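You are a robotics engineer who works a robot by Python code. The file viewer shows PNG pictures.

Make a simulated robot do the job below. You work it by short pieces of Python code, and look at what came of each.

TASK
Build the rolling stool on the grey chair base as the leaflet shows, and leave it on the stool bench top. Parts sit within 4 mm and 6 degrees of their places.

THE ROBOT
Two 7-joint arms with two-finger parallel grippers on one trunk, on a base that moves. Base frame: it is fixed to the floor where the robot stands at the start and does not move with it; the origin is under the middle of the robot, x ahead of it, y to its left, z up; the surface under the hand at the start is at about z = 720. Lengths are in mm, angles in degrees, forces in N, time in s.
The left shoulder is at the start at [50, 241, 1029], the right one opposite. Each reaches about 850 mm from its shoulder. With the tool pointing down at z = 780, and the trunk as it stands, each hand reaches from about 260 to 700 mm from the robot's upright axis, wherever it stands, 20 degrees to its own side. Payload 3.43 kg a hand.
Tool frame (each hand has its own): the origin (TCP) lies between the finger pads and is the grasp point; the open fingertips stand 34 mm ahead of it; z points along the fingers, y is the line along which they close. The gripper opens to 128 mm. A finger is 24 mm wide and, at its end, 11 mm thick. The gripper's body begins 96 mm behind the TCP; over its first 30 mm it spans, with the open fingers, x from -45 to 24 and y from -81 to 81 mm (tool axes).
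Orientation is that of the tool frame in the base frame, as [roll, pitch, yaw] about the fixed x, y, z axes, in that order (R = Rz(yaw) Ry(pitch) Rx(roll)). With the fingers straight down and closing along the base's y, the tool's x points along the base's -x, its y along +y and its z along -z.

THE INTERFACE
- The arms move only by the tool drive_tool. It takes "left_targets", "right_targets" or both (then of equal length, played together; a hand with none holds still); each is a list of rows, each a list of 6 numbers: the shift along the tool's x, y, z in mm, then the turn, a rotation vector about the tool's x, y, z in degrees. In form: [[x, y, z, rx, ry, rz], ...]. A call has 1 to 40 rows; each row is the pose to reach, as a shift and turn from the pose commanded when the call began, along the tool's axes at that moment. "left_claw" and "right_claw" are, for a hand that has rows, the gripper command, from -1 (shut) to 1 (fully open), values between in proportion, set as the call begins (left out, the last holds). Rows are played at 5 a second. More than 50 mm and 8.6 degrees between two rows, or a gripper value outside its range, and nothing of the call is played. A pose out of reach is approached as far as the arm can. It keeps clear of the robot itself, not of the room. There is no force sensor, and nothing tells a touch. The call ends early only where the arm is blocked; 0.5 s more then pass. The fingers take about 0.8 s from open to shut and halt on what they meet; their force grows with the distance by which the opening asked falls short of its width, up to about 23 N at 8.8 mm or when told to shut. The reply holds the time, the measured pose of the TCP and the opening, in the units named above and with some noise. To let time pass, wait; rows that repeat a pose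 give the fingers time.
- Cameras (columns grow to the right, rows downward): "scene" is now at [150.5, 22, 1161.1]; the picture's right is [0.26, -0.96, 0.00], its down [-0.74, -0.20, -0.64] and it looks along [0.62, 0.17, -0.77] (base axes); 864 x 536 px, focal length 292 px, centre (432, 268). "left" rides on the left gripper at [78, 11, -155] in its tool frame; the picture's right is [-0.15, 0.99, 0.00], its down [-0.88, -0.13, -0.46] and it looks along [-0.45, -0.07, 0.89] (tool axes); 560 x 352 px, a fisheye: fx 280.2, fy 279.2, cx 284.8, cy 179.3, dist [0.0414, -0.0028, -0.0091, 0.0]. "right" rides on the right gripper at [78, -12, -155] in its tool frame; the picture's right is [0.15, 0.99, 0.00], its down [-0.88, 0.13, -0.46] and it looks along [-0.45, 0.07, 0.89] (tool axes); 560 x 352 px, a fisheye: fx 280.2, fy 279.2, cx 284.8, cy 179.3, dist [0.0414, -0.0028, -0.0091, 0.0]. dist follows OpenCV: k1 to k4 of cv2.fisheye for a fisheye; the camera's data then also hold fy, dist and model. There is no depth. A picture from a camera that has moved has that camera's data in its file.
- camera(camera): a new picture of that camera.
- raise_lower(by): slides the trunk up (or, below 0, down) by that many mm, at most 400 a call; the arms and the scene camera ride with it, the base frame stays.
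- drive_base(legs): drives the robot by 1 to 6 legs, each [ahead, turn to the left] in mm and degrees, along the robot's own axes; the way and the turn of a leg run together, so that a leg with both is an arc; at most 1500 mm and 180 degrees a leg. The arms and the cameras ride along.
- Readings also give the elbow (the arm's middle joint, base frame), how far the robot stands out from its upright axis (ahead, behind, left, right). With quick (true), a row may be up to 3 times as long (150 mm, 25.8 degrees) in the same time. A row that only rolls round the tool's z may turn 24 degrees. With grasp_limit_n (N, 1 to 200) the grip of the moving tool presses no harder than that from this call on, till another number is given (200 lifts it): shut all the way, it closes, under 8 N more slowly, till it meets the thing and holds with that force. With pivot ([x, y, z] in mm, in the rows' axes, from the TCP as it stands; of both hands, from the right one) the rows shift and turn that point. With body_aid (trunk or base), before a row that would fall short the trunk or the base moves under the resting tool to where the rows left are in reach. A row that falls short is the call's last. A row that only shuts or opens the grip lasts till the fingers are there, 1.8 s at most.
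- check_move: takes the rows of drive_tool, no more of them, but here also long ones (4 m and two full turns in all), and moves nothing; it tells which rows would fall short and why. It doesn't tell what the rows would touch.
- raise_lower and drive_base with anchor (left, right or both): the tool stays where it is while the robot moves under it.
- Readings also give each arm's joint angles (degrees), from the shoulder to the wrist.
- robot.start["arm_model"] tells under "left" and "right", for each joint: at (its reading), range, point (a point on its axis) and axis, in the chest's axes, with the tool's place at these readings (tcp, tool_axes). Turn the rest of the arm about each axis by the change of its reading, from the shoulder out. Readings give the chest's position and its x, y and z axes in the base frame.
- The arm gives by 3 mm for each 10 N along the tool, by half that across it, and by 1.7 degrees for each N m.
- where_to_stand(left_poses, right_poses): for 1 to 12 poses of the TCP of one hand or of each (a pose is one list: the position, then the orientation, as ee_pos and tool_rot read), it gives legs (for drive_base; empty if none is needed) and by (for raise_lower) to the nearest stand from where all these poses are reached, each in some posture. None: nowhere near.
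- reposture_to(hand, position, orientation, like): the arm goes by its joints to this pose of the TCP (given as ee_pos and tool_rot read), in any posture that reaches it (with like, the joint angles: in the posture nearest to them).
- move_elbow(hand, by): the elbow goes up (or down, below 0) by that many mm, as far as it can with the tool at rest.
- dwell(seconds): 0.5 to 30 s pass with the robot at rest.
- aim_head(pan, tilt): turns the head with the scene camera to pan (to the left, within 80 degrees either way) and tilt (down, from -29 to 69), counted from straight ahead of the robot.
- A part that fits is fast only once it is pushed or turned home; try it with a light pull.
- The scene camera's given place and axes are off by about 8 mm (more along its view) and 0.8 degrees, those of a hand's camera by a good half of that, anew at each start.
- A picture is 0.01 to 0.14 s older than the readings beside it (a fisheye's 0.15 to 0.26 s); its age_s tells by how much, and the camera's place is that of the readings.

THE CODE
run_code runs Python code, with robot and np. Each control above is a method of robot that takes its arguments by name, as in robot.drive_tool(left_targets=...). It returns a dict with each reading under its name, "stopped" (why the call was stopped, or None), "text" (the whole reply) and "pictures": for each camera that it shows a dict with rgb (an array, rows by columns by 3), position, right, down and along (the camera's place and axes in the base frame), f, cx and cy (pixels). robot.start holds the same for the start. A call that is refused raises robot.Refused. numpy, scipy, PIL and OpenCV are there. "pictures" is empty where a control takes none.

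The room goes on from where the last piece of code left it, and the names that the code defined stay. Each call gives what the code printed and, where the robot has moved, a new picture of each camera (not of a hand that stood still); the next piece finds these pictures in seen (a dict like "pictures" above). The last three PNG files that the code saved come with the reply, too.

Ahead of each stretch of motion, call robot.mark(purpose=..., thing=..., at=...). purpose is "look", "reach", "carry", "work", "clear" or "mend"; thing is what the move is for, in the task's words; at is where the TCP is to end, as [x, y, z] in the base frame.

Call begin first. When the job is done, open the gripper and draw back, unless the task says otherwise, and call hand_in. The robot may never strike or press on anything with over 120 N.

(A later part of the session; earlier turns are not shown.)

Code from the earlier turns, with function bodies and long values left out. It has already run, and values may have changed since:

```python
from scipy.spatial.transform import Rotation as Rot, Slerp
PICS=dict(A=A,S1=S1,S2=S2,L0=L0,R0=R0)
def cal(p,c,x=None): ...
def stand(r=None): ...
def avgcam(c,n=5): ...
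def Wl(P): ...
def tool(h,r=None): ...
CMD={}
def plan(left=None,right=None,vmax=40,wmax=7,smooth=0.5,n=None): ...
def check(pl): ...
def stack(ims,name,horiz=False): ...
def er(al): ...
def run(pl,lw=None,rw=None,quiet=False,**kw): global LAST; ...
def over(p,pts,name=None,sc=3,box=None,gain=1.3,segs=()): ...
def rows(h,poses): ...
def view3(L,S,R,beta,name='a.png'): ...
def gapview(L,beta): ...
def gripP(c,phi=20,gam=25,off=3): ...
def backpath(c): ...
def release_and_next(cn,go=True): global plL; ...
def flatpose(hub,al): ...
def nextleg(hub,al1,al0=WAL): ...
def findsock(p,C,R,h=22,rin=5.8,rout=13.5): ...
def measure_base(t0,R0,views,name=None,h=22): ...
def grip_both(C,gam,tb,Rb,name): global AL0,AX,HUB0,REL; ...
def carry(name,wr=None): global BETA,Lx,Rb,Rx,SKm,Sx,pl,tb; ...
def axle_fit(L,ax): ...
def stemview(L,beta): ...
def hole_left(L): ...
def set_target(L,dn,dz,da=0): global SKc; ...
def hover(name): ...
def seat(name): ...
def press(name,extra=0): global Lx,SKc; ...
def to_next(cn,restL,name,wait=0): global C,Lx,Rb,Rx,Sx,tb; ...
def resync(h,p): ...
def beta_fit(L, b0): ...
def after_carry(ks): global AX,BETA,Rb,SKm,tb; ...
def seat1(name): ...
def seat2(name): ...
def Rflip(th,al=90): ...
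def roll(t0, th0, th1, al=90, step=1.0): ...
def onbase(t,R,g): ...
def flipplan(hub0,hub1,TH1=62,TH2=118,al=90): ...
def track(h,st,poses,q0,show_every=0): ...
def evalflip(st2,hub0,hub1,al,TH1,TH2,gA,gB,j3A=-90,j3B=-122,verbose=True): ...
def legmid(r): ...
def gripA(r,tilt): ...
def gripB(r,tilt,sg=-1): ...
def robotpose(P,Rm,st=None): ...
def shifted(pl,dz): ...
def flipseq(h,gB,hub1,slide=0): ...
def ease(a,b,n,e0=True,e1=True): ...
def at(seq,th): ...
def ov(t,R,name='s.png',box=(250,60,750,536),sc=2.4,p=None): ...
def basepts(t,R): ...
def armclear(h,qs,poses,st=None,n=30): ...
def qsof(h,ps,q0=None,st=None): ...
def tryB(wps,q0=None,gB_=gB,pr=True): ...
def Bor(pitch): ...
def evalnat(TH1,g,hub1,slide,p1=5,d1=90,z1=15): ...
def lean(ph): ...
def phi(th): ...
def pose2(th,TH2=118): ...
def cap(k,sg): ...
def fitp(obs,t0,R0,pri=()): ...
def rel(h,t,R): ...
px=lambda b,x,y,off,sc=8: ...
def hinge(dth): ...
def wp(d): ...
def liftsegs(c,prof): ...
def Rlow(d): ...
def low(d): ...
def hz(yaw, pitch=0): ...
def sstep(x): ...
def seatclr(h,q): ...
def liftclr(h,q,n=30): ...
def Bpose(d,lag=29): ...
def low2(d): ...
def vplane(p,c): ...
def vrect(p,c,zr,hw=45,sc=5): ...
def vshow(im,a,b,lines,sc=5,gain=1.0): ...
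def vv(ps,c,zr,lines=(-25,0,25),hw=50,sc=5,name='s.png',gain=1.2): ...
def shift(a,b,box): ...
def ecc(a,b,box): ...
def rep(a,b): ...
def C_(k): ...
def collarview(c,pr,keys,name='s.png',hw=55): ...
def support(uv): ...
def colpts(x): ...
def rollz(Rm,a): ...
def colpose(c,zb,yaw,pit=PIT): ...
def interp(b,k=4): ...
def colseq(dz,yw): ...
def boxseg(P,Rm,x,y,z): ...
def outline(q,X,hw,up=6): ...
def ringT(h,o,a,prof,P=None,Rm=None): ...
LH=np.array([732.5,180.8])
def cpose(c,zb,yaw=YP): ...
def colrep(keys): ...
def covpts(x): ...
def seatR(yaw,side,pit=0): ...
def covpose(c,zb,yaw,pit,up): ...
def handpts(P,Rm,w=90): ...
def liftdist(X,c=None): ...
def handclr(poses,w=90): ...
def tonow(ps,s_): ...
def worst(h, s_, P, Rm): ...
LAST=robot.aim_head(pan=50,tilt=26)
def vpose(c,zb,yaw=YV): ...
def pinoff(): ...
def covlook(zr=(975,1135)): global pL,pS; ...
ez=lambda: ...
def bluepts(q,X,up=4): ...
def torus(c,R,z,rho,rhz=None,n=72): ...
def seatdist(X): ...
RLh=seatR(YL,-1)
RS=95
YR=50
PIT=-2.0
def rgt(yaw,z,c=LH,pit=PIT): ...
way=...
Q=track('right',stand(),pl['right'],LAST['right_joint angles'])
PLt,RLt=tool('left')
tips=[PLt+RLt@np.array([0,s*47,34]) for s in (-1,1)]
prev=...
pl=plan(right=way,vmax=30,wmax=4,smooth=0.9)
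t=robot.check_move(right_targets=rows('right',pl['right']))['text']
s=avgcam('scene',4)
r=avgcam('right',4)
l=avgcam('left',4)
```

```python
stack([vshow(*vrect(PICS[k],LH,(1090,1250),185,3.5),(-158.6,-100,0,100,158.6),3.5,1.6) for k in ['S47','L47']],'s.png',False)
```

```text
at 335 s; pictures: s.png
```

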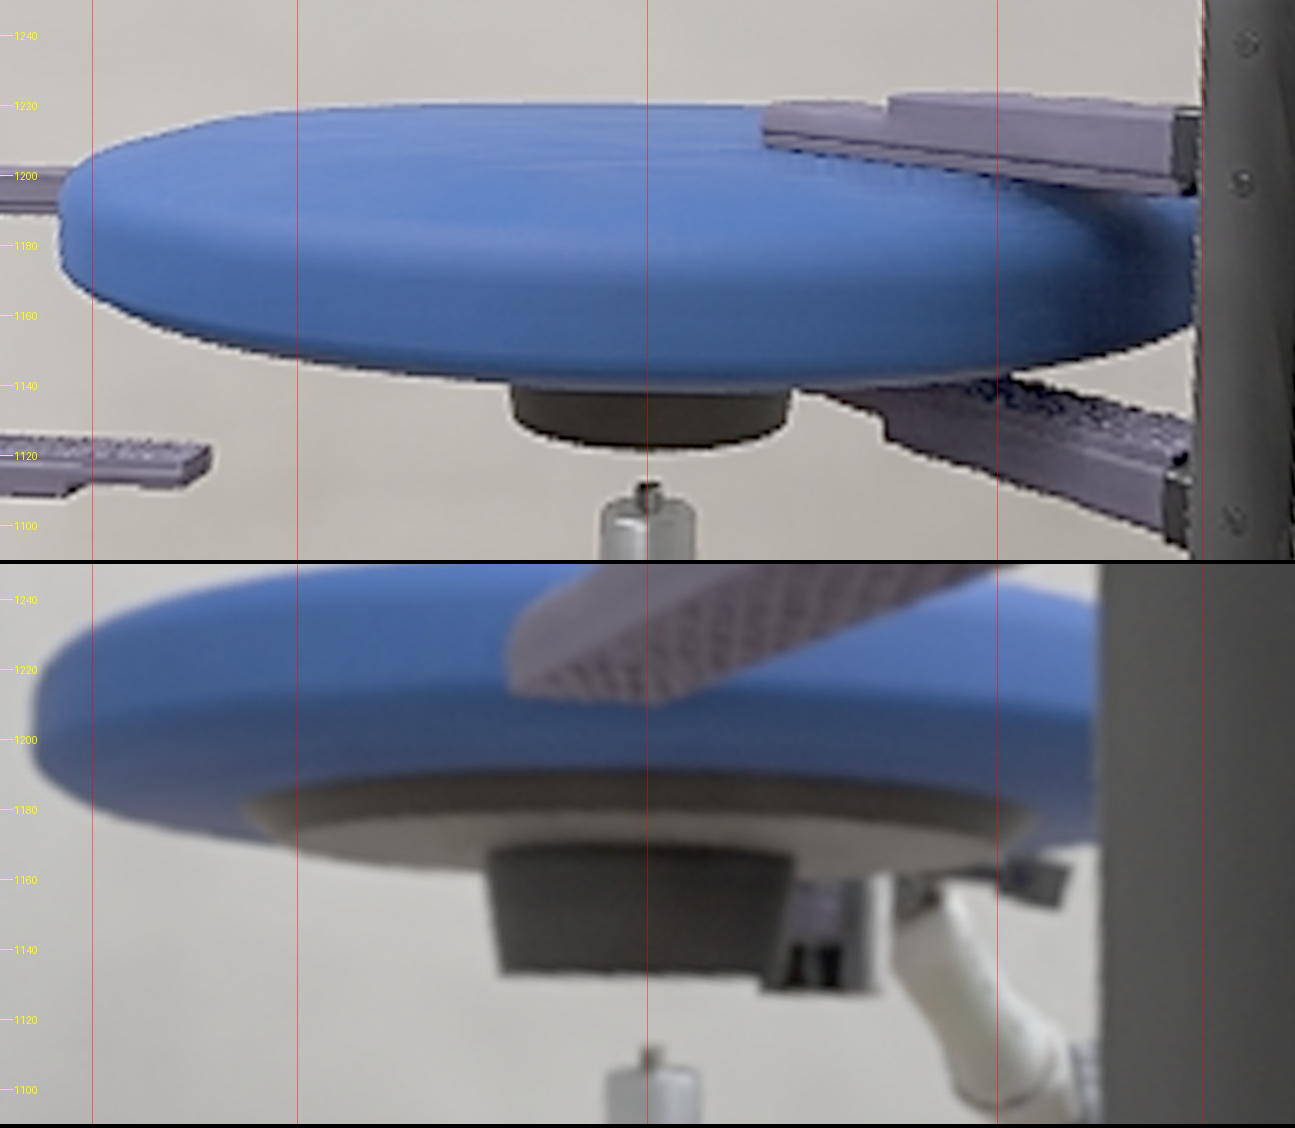

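```python
P0,R0=CMD['right']
R1=seatR(YR,-1,0.15)
P1=P0+np.array([-2.4,1.5,-17])
def lin(a,b,fs):
    rv=Rot.from_matrix(b[1]@a[1].T).as_rotvec()
    return [(a[0]+(b[0]-a[0])*f,Rot.from_rotvec(rv*f).as_matrix()@a[1]) for f in fs]
pl={'right':lin((P0,R0),(P1,R1),[.15,.45,.8,1,1])}
t=robot.check_move(right_targets=rows('right',pl['right']))['text'];assert 'every row' in t
robot.mark(purpose='carry',thing='seat',at=Wl(P1-np.array([0,0,36])))
run(pl)
def grab(n):
    s=avgcam('scene',4);r=avgcam('right',4);l=avgcam('left',4)
    PICS['S%d'%n]=cal(s,'scene');PICS['R%d'%n]=cal(r,'right');PICS['L%d'%n]=cal(l,'left');PICS['R%dr'%n]=r
    return [PICS[k+str(n)] for k in 'SLR']
ps=grab(48)
vv(ps,LH,(1040,1180),lines=(-38,-14,0,14,38),hw=55,sc=4,gain=1.7,name='a.png')
stack([vshow(*vrect(p,LH,(1080,1220),185,3.5),(-158.6,-100,0,100,158.6),3.5,1.6) for p in ps[:2]],'s.png',False)
```

```text
t 337.3 stop None st [141.8 116.4 -41.5  30.6] ["right joints allow a turn about the tool's z of: [100.0, -240.0]"]
  left [ 803.3  396.8 1134.4] w 84.0 q [110 101 -79  44 -21 103  19] el [ 515.  520. 1050.] clr 35
  right [ 670.1  109.7 1172.4] w 46.4 q [ 81 -15 -56  73  92 -34  70] el [ 302. -214. 1024.] clr 456
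  err right [1.1 0.2 1.4] [-0.2  0.2  0.3]
at 337 s; pictures: scene, right, a.png, s.png
```

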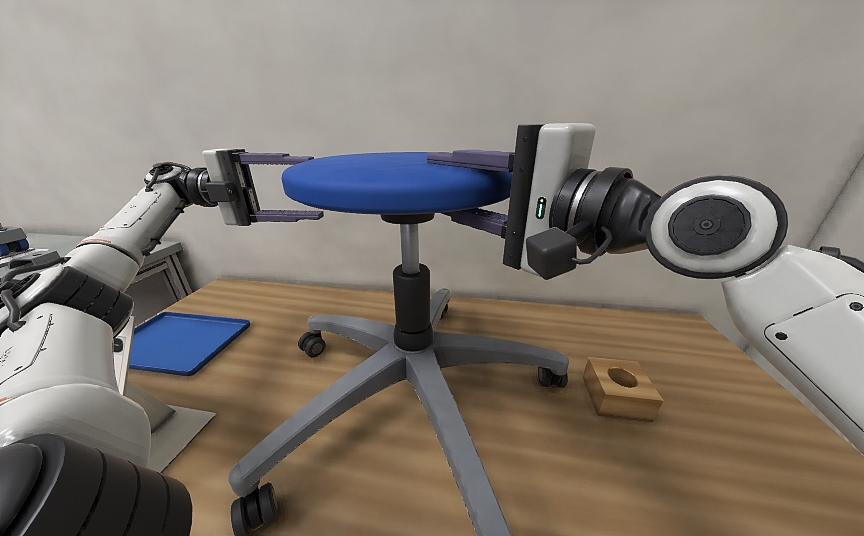

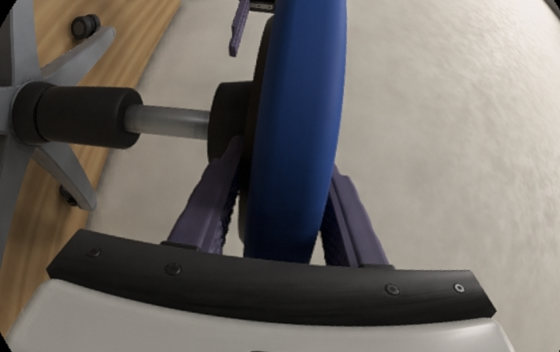

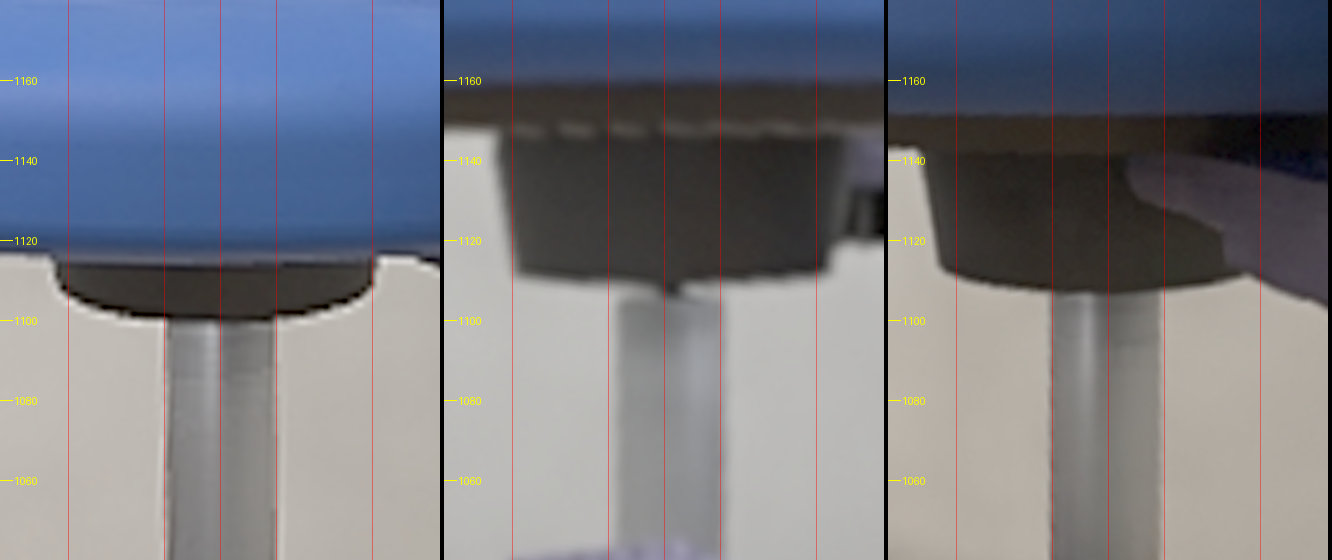

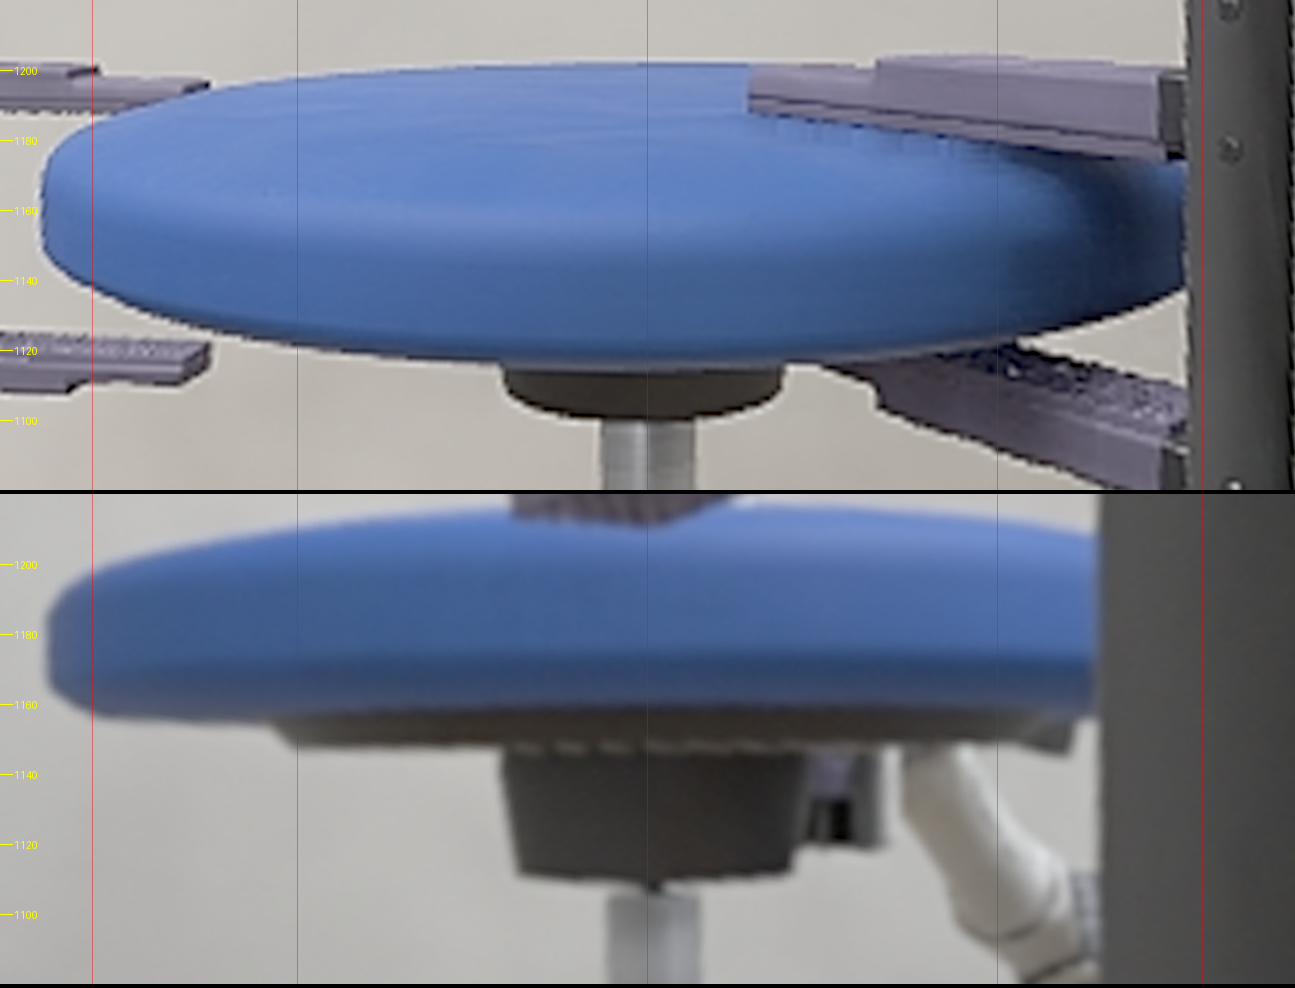

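```python
P0,R0=CMD['right']
d=np.array([0.3,-1.8,0])
pl={'right':[(P0+d*f+np.array([0,0,z]),R0) for f,z in [(.7,-.5),(1,-2),(1,-4.5),(1,-8),(1,-12),(1,-15),(1,-15)]]}
t=robot.check_move(right_targets=rows('right',pl['right']))['text'];assert 'every row' in t
run(pl)
ps=grab(49)
vv(ps,LH,(1030,1170),lines=(-38,-14,0,14,38),hw=55,sc=4,gain=1.7,name='a.png')
stack([vshow(*vrect(p,LH,(1060,1200),185,3.5),(-158.6,-100,0,100,158.6),3.5,1.6) for p in ps[:2]],'s.png',False)
```

```text
t 339.4 stop None st [141.8 116.4 -41.5  32.3] ["right joints allow a turn about the tool's z of: [100.0, -240.0]"]
  left [ 803.1  397.  1134.6] w 84.0 q [110 101 -79  44 -21 103  19] el [ 513.  520. 1055.] clr 37
  right [ 671.2  107.1 1157.4] w 46.4 q [ 79 -14 -57  74  92 -33  69] el [ 298. -219. 1018.] clr 452
  err right [ 1.9 -0.7  1.4] [-0.1  0.2  0.2]
at 339 s; pictures: scene, right, a.png, s.png
```

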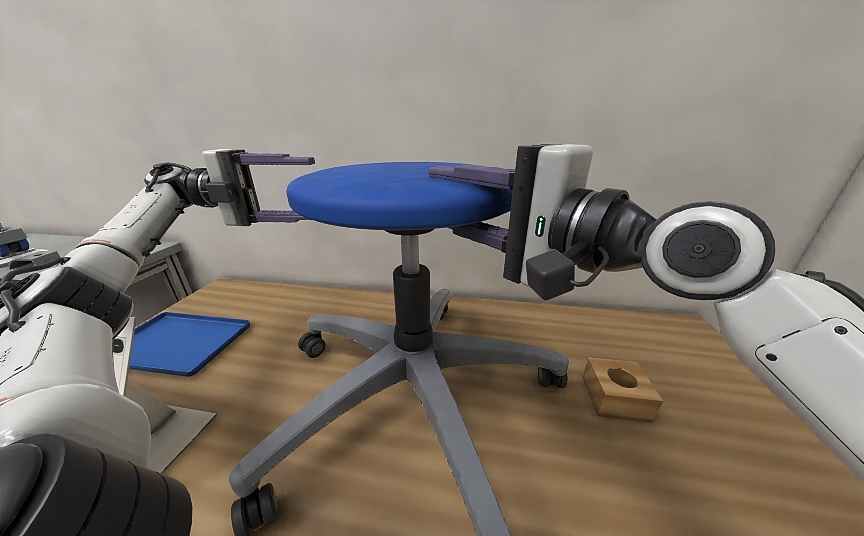

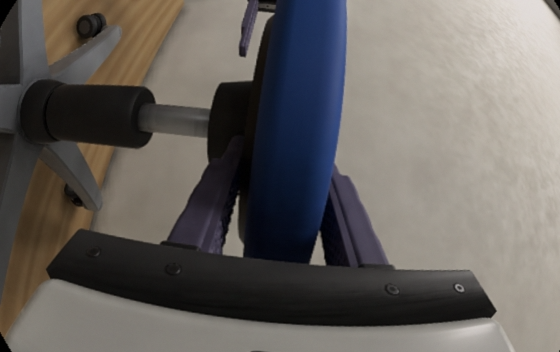

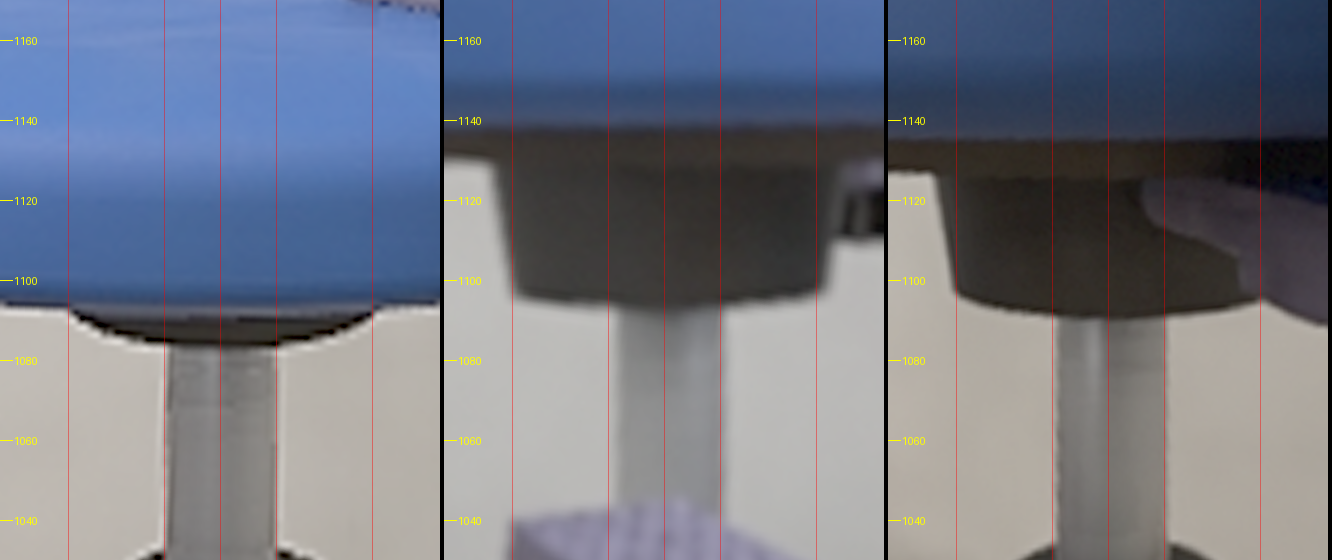

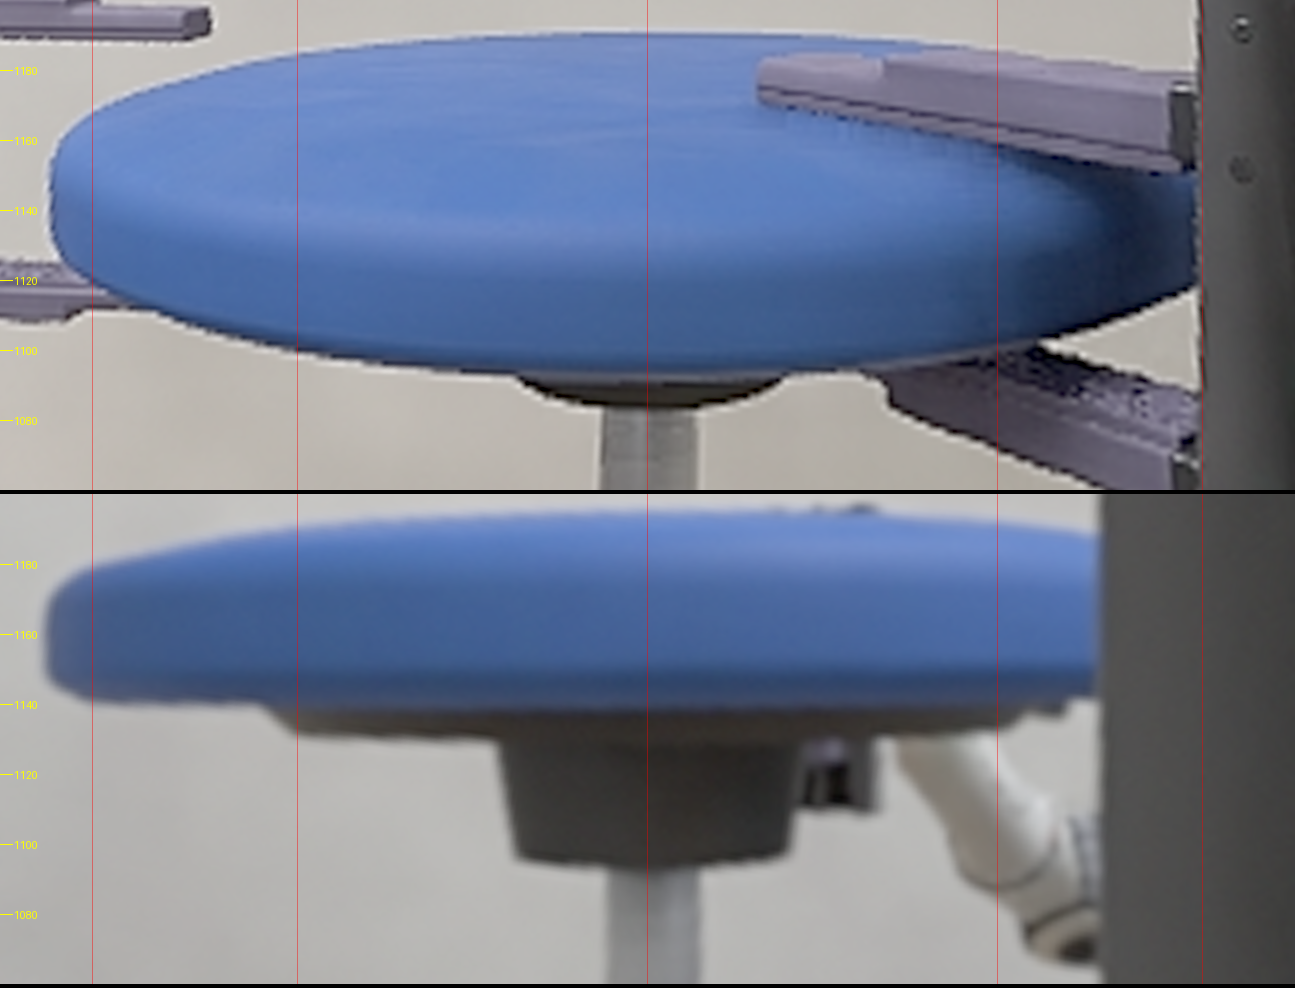

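```python
P0,R0=CMD['right']
pl={'right':[(P0+np.array([0,0,z]),R0) for z in [-2,-6,-11,-16,-20,-23,-24,-24]]}
t=robot.check_move(right_targets=rows('right',pl['right']))['text'];assert 'every row' in t
run(pl)
ps=grab(50)
vv(ps,LH,(1010,1150),lines=(-38,-14,0,14,38),hw=55,sc=4,gain=1.7,name='a.png')
stack([vshow(*vrect(p,LH,(1040,1180),185,3.5),(-158.6,-100,0,100,158.6),3.5,1.6) for p in ps[:2]],'s.png',False)
```

```text
t 341.7 stop None st [141.8 116.4 -41.5  29.5] ["right joints allow a turn about the tool's z of: [100.0, -240.0]"]
  left [ 803.   397.1 1134.8] w 84.0 q [110 100 -78  44 -22 103  19] el [ 518.  523. 1048.] clr 35
  right [ 670.3  107.  1134.7] w 46.4 q [ 76 -14 -58  75  91 -32  68] el [ 293. -221.  998.] clr 445
  err right [ 0.9 -0.7  2.7] [0.1 0.2 0.1]
at 342 s; pictures: scene, right, a.png, s.png
```

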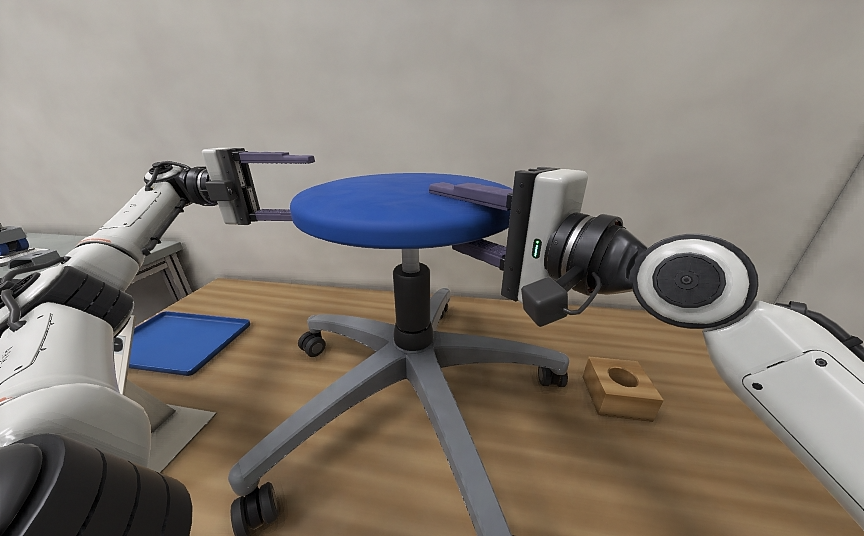

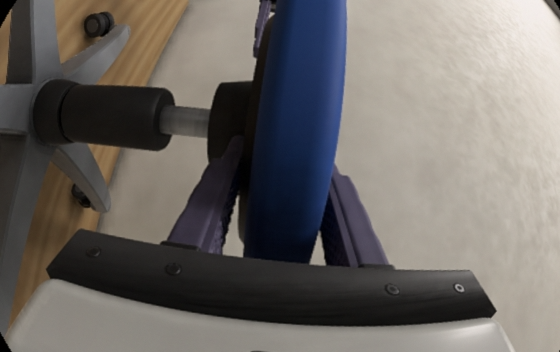

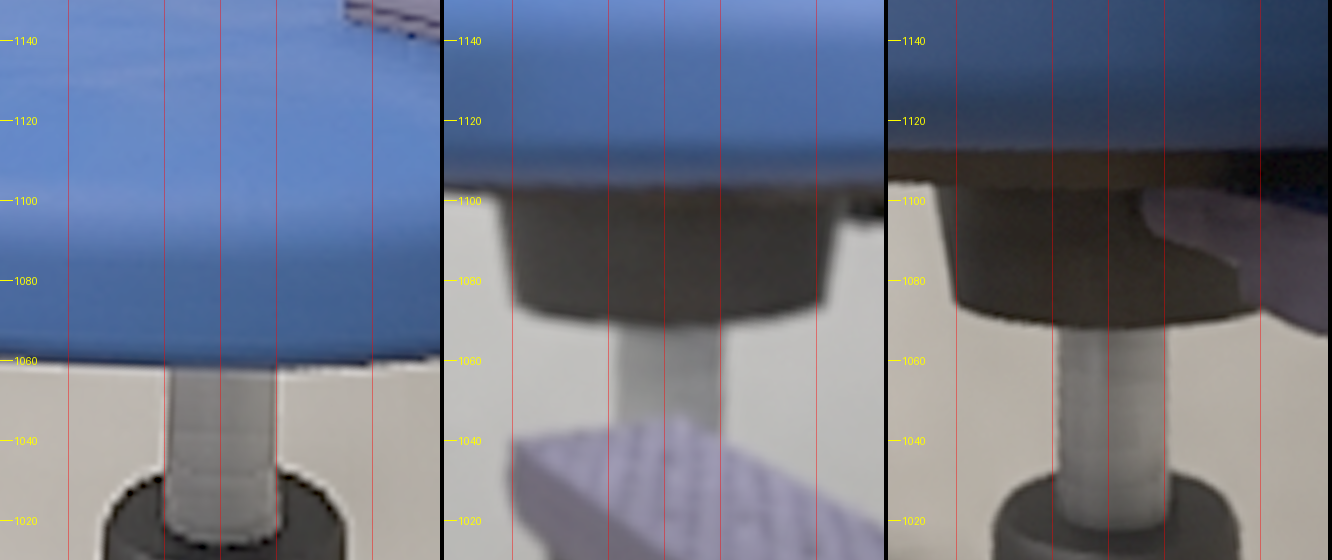

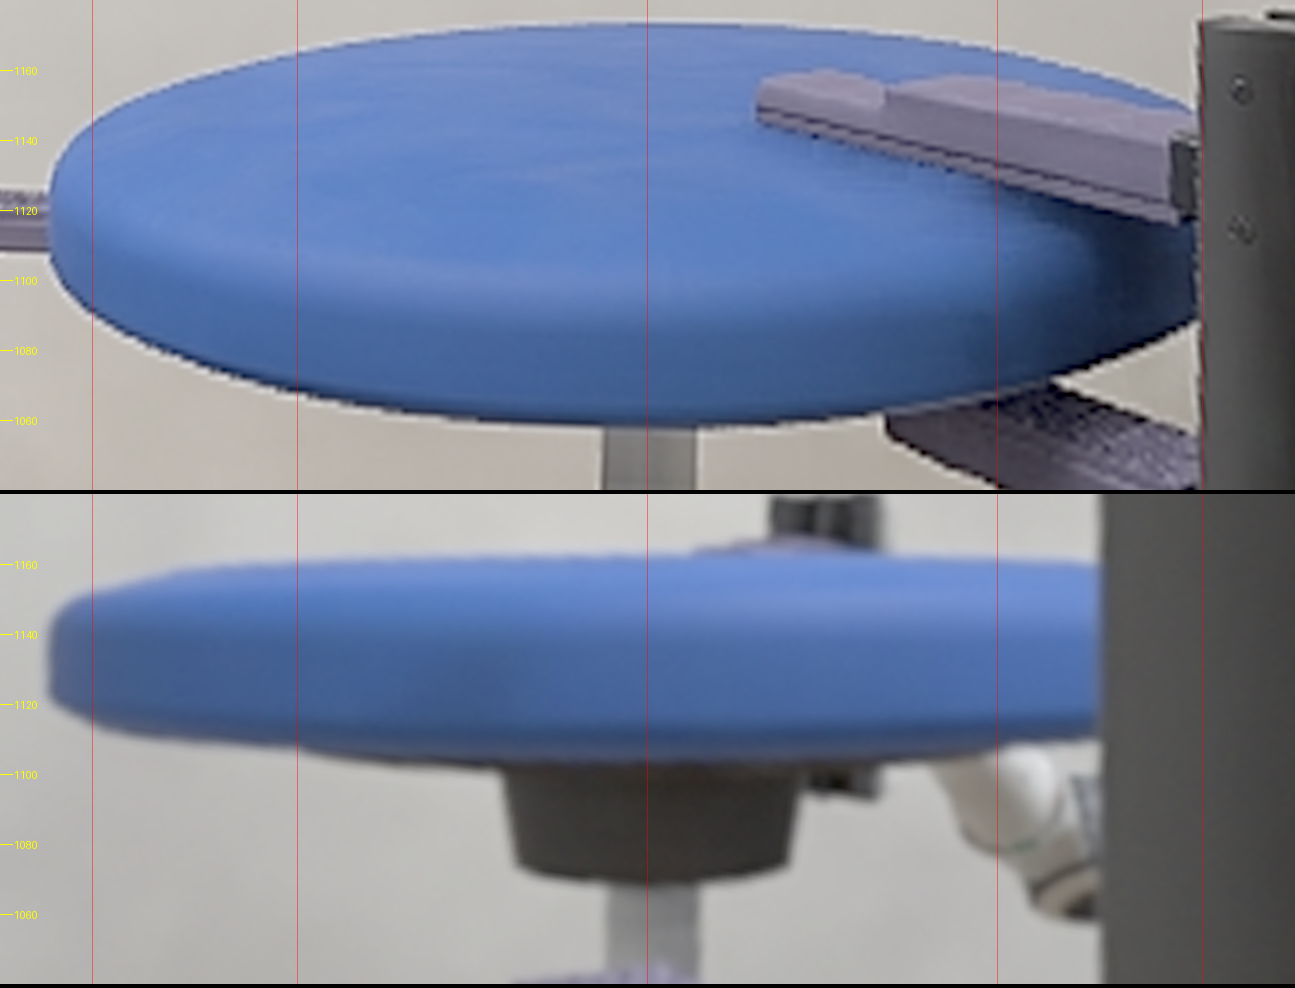

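```python
PLg=np.r_[LH,1136.5]+105*er(50)
pl=plan(left=[(PLg,RLh)],vmax=28,smooth=0.6);pl['left']+=[pl['left'][-1]]
print(PLg,len(pl['left']));check(pl)
for (P,Rm),o in zip(pl['left'],track('left',stand(),pl['left'],LAST['left_joint angles'])): print(P.round(),o[0].round(),round(o[1],1),round(o[2]),o[3].round(),worst('left',stand(),P,Rm))
H=handpts(PLg,RLh) if handpts.__code__.co_argcount==2 else None
```

```text
[ 800.   261.2 1136.5] 9
 check: every row is in reach
[ 802.  396. 1137.] [110. 100. -78.  44. -21. 104.  19.] 0.0 35 [ 517.  519. 1050.] (580, [26, 47, 70, 93, 111, 125])
[ 802.  381. 1137.] [111. 102. -81.  50. -20. 100.  19.] 0.0 33 [ 510.  523. 1046.] (571, [21, 45, 71, 95, 115, 131])
[ 802.  355. 1137.] [111. 104. -83.  57. -19.  94.  20.] 0.0 32 [ 503.  527. 1041.] (555, [17, 42, 73, 100, 122, 138])
[ 801.  329. 1137.] [111. 105. -85.  64. -18.  88.  20.] 0.0 33 [ 498.  530. 1039.] (539, [14, 41, 73, 104, 128, 146])
[ 801.  303. 1137.] [111. 105. -86.  69. -17.  83.  20.] 0.0 35 [ 496.  531. 1037.] (525, [14, 40, 75, 108, 134, 153])
[ 800.  278. 1137.] [111. 105. -87.  74. -17.  78.  21.] 0.0 37 [ 496.  531. 1037.] (512, [16, 41, 77, 112, 141, 161])
[ 800.  263. 1137.] [111. 105. -88.  76. -16.  76.  21.] 0.0 39 [ 497.  530. 1037.] (505, [18, 41, 79, 115, 145, 165])
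[ 800.  261. 1137.] [111. 105. -88.  76. -16.  75.  21.] 0.0 39 [ 498.  530. 1038.] (504, [19, 41, 79, 116, 146, 166])
[ 800.  261. 1137.] [111. 105. -88.  76. -16.  75.  21.] 0.0 39 [ 498.  530. 1038.] (504, [19, 41, 79, 116, 146, 166])
at 342 s; pictures: scene
```

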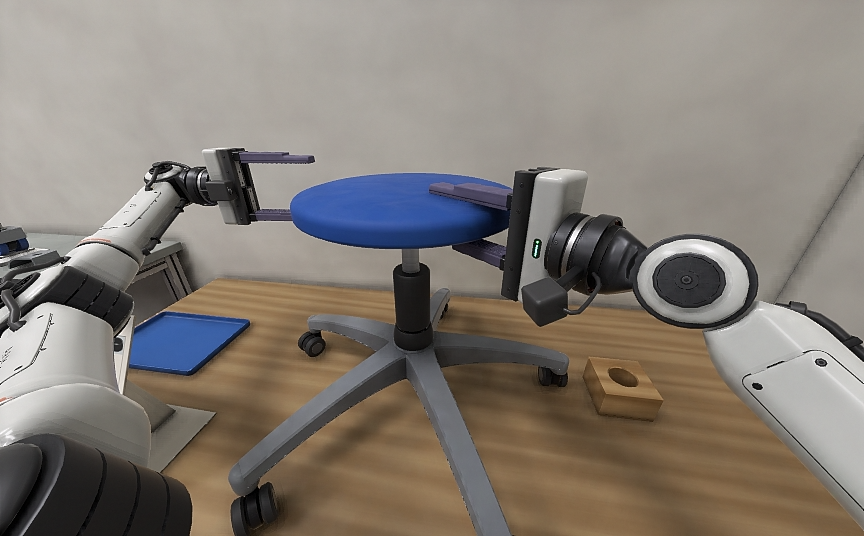

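```python
H=handpts(PLg,RLh,84);m=np.abs(H[:,2]-1138)<22
print('body to rim',np.hypot(*(H[m,:2]-LH).T).min()-158.6)
assert np.hypot(*(H[m,:2]-LH).T).min()-158.6>8
robot.mark(purpose='reach',thing='seat',at=Wl(PLg))
run(pl,lw=70)
ps=grab(51)
over(ps[1],[],'l.png',sc=2,gain=1.6)
over(ps[0],[],'s.png',sc=4,box=(250,120,540,310),gain=1.6)
```

```text
body to rim 18.90620983937606
t 344.9 stop None st [141.8 116.4 -41.5  29.5] ["left joints allow a turn about the tool's z of: [200.0, -160.0]"]
  left [ 799.7  262.7 1137.9] w 70.4 q [110 105 -87  76 -16  75  21] el [ 496.  529. 1041.] clr 41
  right [ 670.3  107.  1134.7] w 46.4 q [ 76 -14 -58  75  91 -32  68] el [ 293. -221.  998.] clr 445
  err left [-0.3  1.4  1.4] [0.1 0.2 0.1]
at 345 s; pictures: scene, left, l.png, s.png
```

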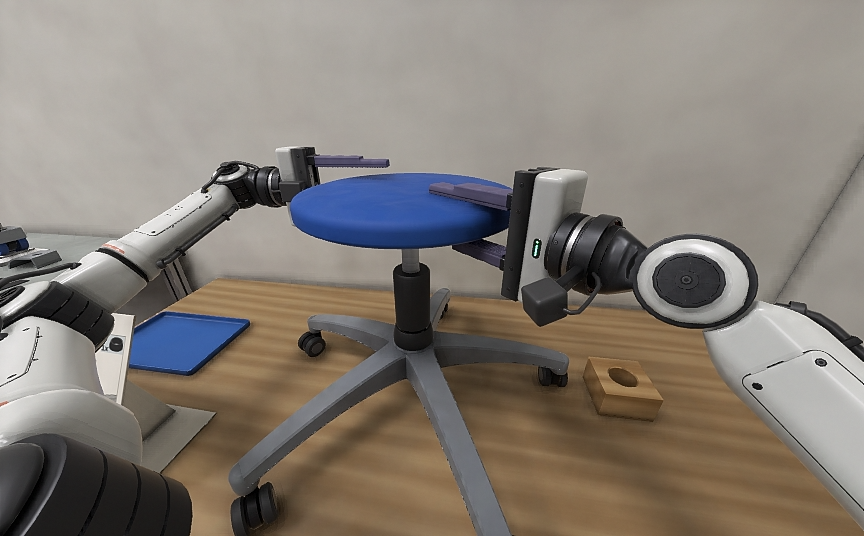

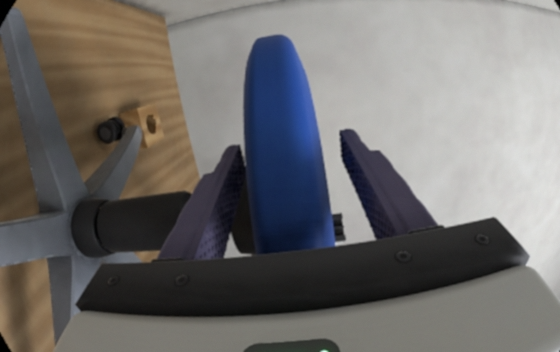

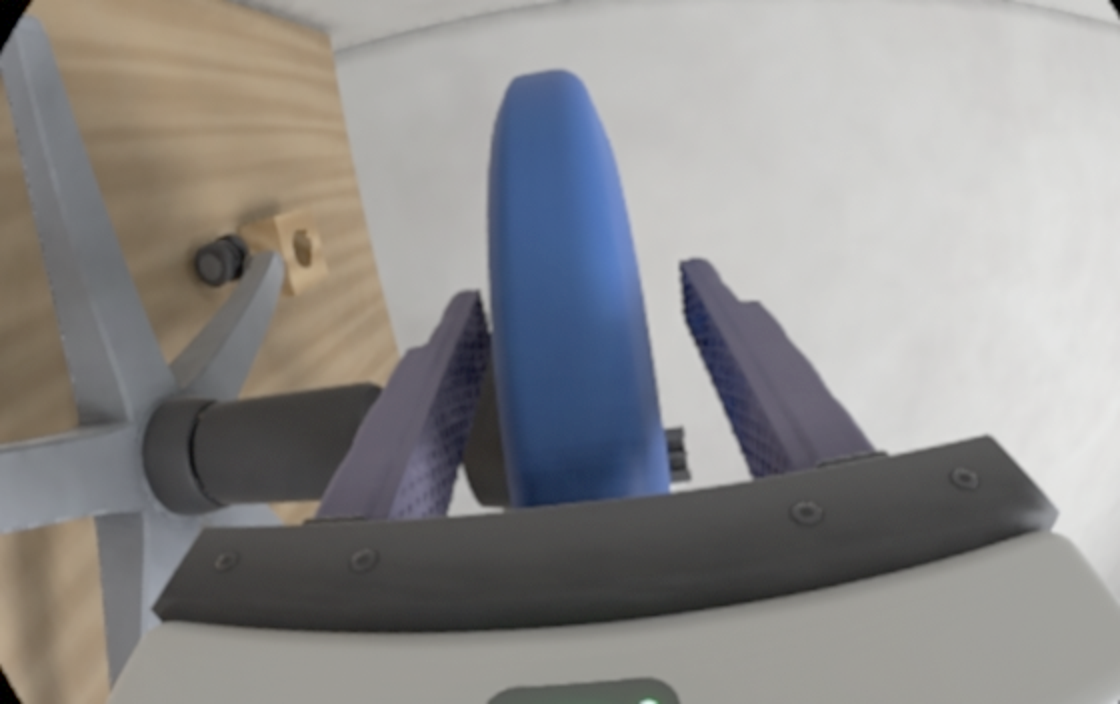

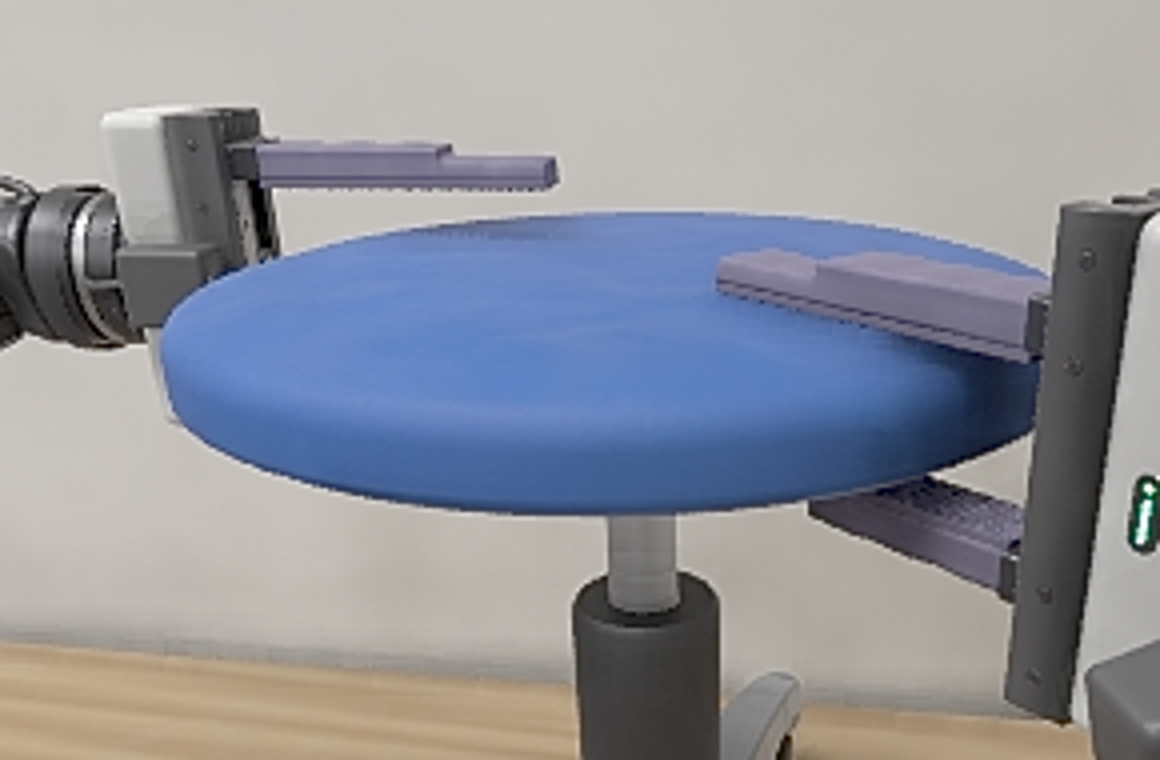

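```python
P0,R0=CMD['left']
run({'left':[(P0+np.array([0,0,-3.2]),R0)]*5},lw=0)
ps=grab(52)
print('right cam shift: cover',ecc(PICS['R51'],PICS['R52'],(30,75,200,160)),' seat',ecc(PICS['R51'],PICS['R52'],(205,20,350,130)))
print('scene: seat',ecc(PICS['S51'],PICS['S52'],(285,205,450,252)),'cover',ecc(PICS['S51'],PICS['S52'],(385,258,440,360)),'bg',ecc(PICS['S51'],PICS['S52'],(570,350,670,430)))
over(ps[1],[],'l.png',sc=2,gain=1.6)
vv([PICS['R51'],PICS['R52'],PICS['L52']],LH,(980,1150),lines=(-38,-14,0,14,38),hw=55,sc=4,gain=1.7,name='a.png')
```

```text
t 347.1 stop None st [141.8 116.4 -41.5  29.5] ["left joints allow a turn about the tool's z of: [200.0, -160.0]"]
  left [ 799.3  260.6 1135. ] w 46.5 q [109 105 -87  77 -16  74  20] el [ 498.  532. 1038.] clr 40
  right [ 670.2  106.9 1135. ] w 46.4 q [ 76 -14 -58  75  91 -32  68] el [ 296. -218.  992.] clr 444
  err left [-0.7 -0.6  1.7] [0.1 0.1 0.1]
right cam shift: cover [-0.76, -0.09]  seat [-0.33, 0.38]
scene: seat [0.39, -0.08] cover [-0.04, -0.02] bg [0.01, -0.03]
at 347 s; pictures: scene, left, l.png, a.png
```

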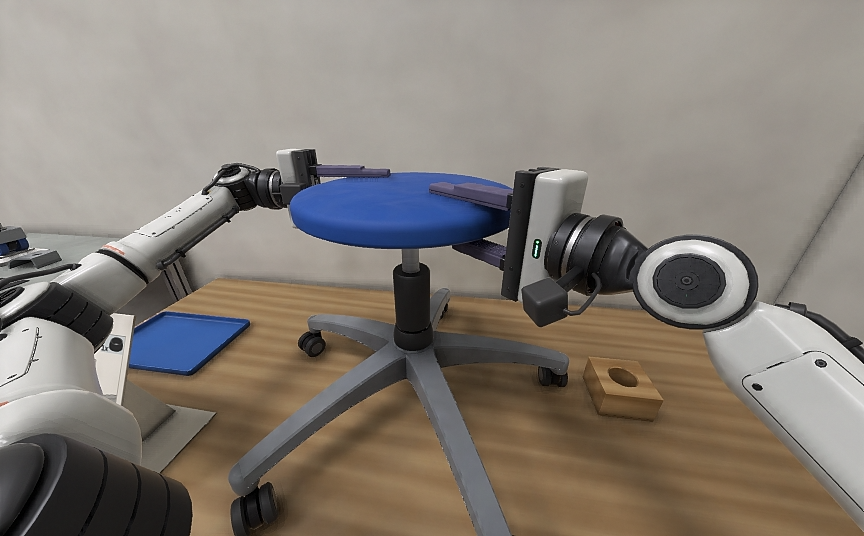

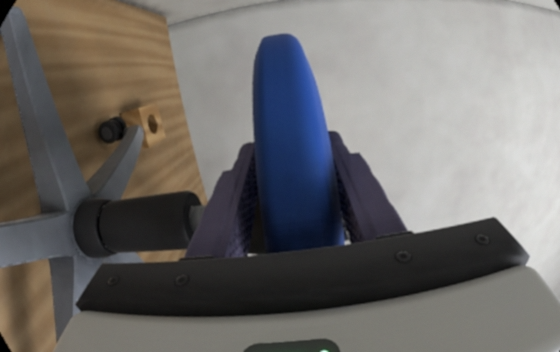

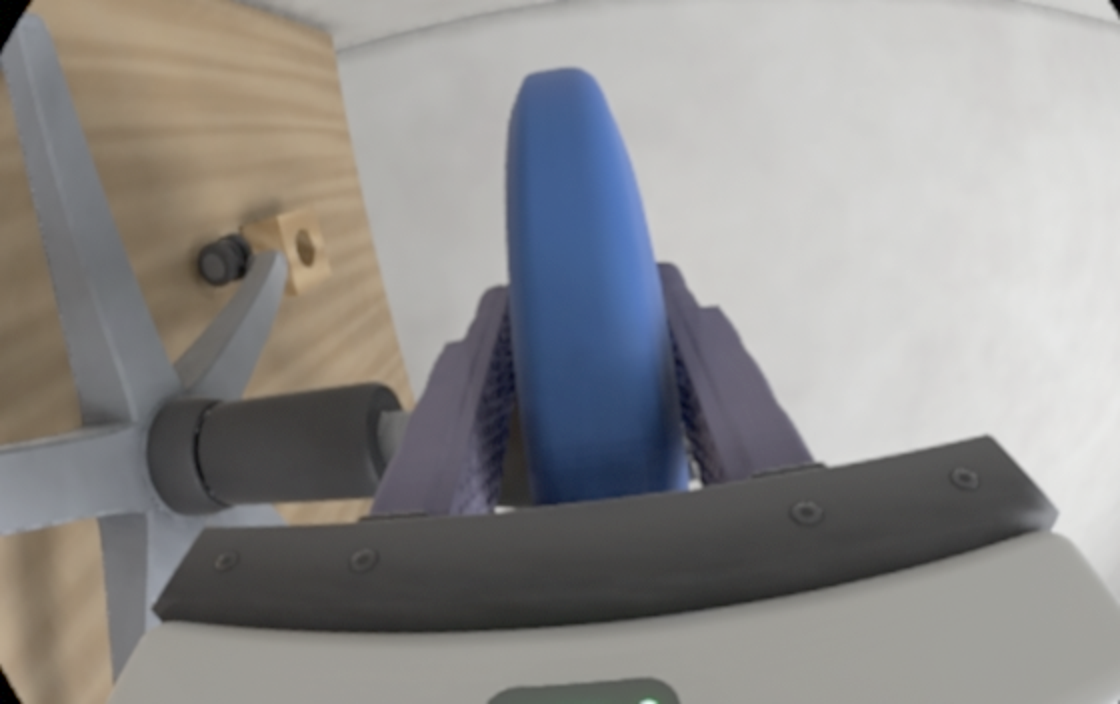

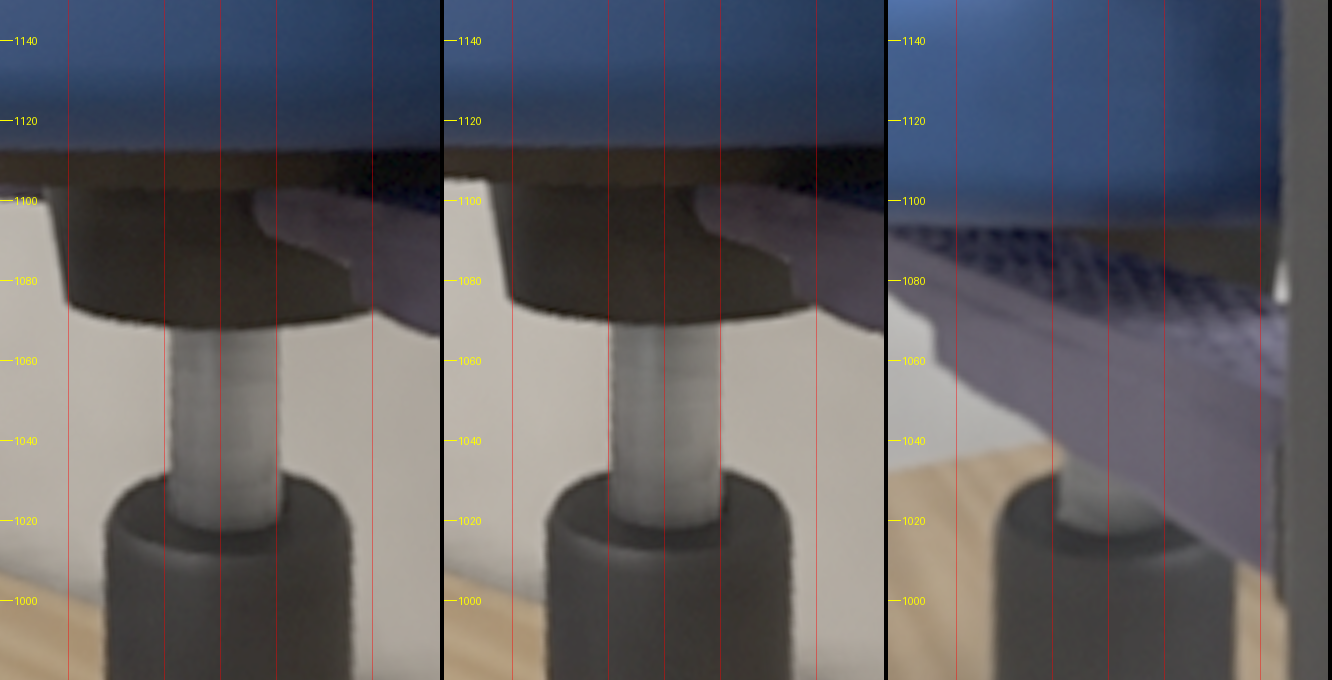

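```python
BASE={h:CMD[h] for h in CMD};Z52={h:tool(h)[0][2] for h in CMD}
def both(dzs,**kw):
    pl={h:[(BASE[h][0]+np.array([0,0,z]),BASE[h][1]) for z in dzs] for h in ('left','right')}
    t=robot.check_move(left_targets=rows('left',pl['left']),right_targets=rows('right',pl['right']))['text'];assert 'every row' in t,t
    run(pl,**kw)
def meas(n,ref=52):
    grab(n);a=lambda k:(PICS[k+str(ref)],PICS[k+str(n)])
    c=ecc(*a('R'),(70,75,185,160));s=ecc(*a('R'),(203,60,250,130))
    print('R cover',c,'boss',s,'=> seat down rel. cover mm',round((c[0]-s[0])*.96,2))
    print('S seat',ecc(*a('S'),(285,205,450,252)),'cover',ecc(*a('S'),(385,262,440,360)),'leg',ecc(*a('S'),(500,335,575,392)),'bg',ecc(*a('S'),(575,350,670,430)))
    print('dz meas',{h:round(tool(h)[0][2]-Z52[h],2) for h in CMD},'cmd',round(CMD['left'][0][2]-BASE['left'][0][2],2))
robot.mark(purpose='work',thing='seat',at=Wl(BASE['right'][0]-np.array([0,0,5])))
both([-1,-2.5,-4,-5,-5,-5])
meas(53)
vv([PICS['R52'],PICS['R53']],LH,(980,1150),lines=(-38,-14,0,14,38),hw=55,sc=4,gain=1.7,name='a.png')
```

```text
t 349.0 stop None st [141.8 116.4 -41.5  30.1] ["left joints allow a turn about the tool's z of: [200.0, -160.0]", "right joints allow a turn about the tool's z of: [100.0, -240.0]"]
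  left [ 800.4  260.  1130.9] w 46.5 q [109 105 -88  77 -16  74  19] el [ 495.  535. 1040.] clr 39
  right [ 669.9  107.6 1129.6] w 46.4 q [ 76 -14 -58  76  90 -31  68] el [ 294. -219.  992.] clr 443
  err left [ 0.5 -1.3  2.6] [ 0.1  0.  -0.1]
  err right [ 0.6 -0.2  2.6] [ 0.1 -0.1  0.1]
R cover [3.08, 0.55] boss [-0.03, 0.02] => seat down rel. cover mm 2.99
S seat [0.64, 4.0] cover [-0.03, 0.41] leg [-0.22, 0.27] bg [-0.34, 0.23]
dz meas {'left': np.float64(-4.1), 'right': np.float64(-5.4)} cmd -5.0
at 349 s; pictures: scene, right, left, a.png
```

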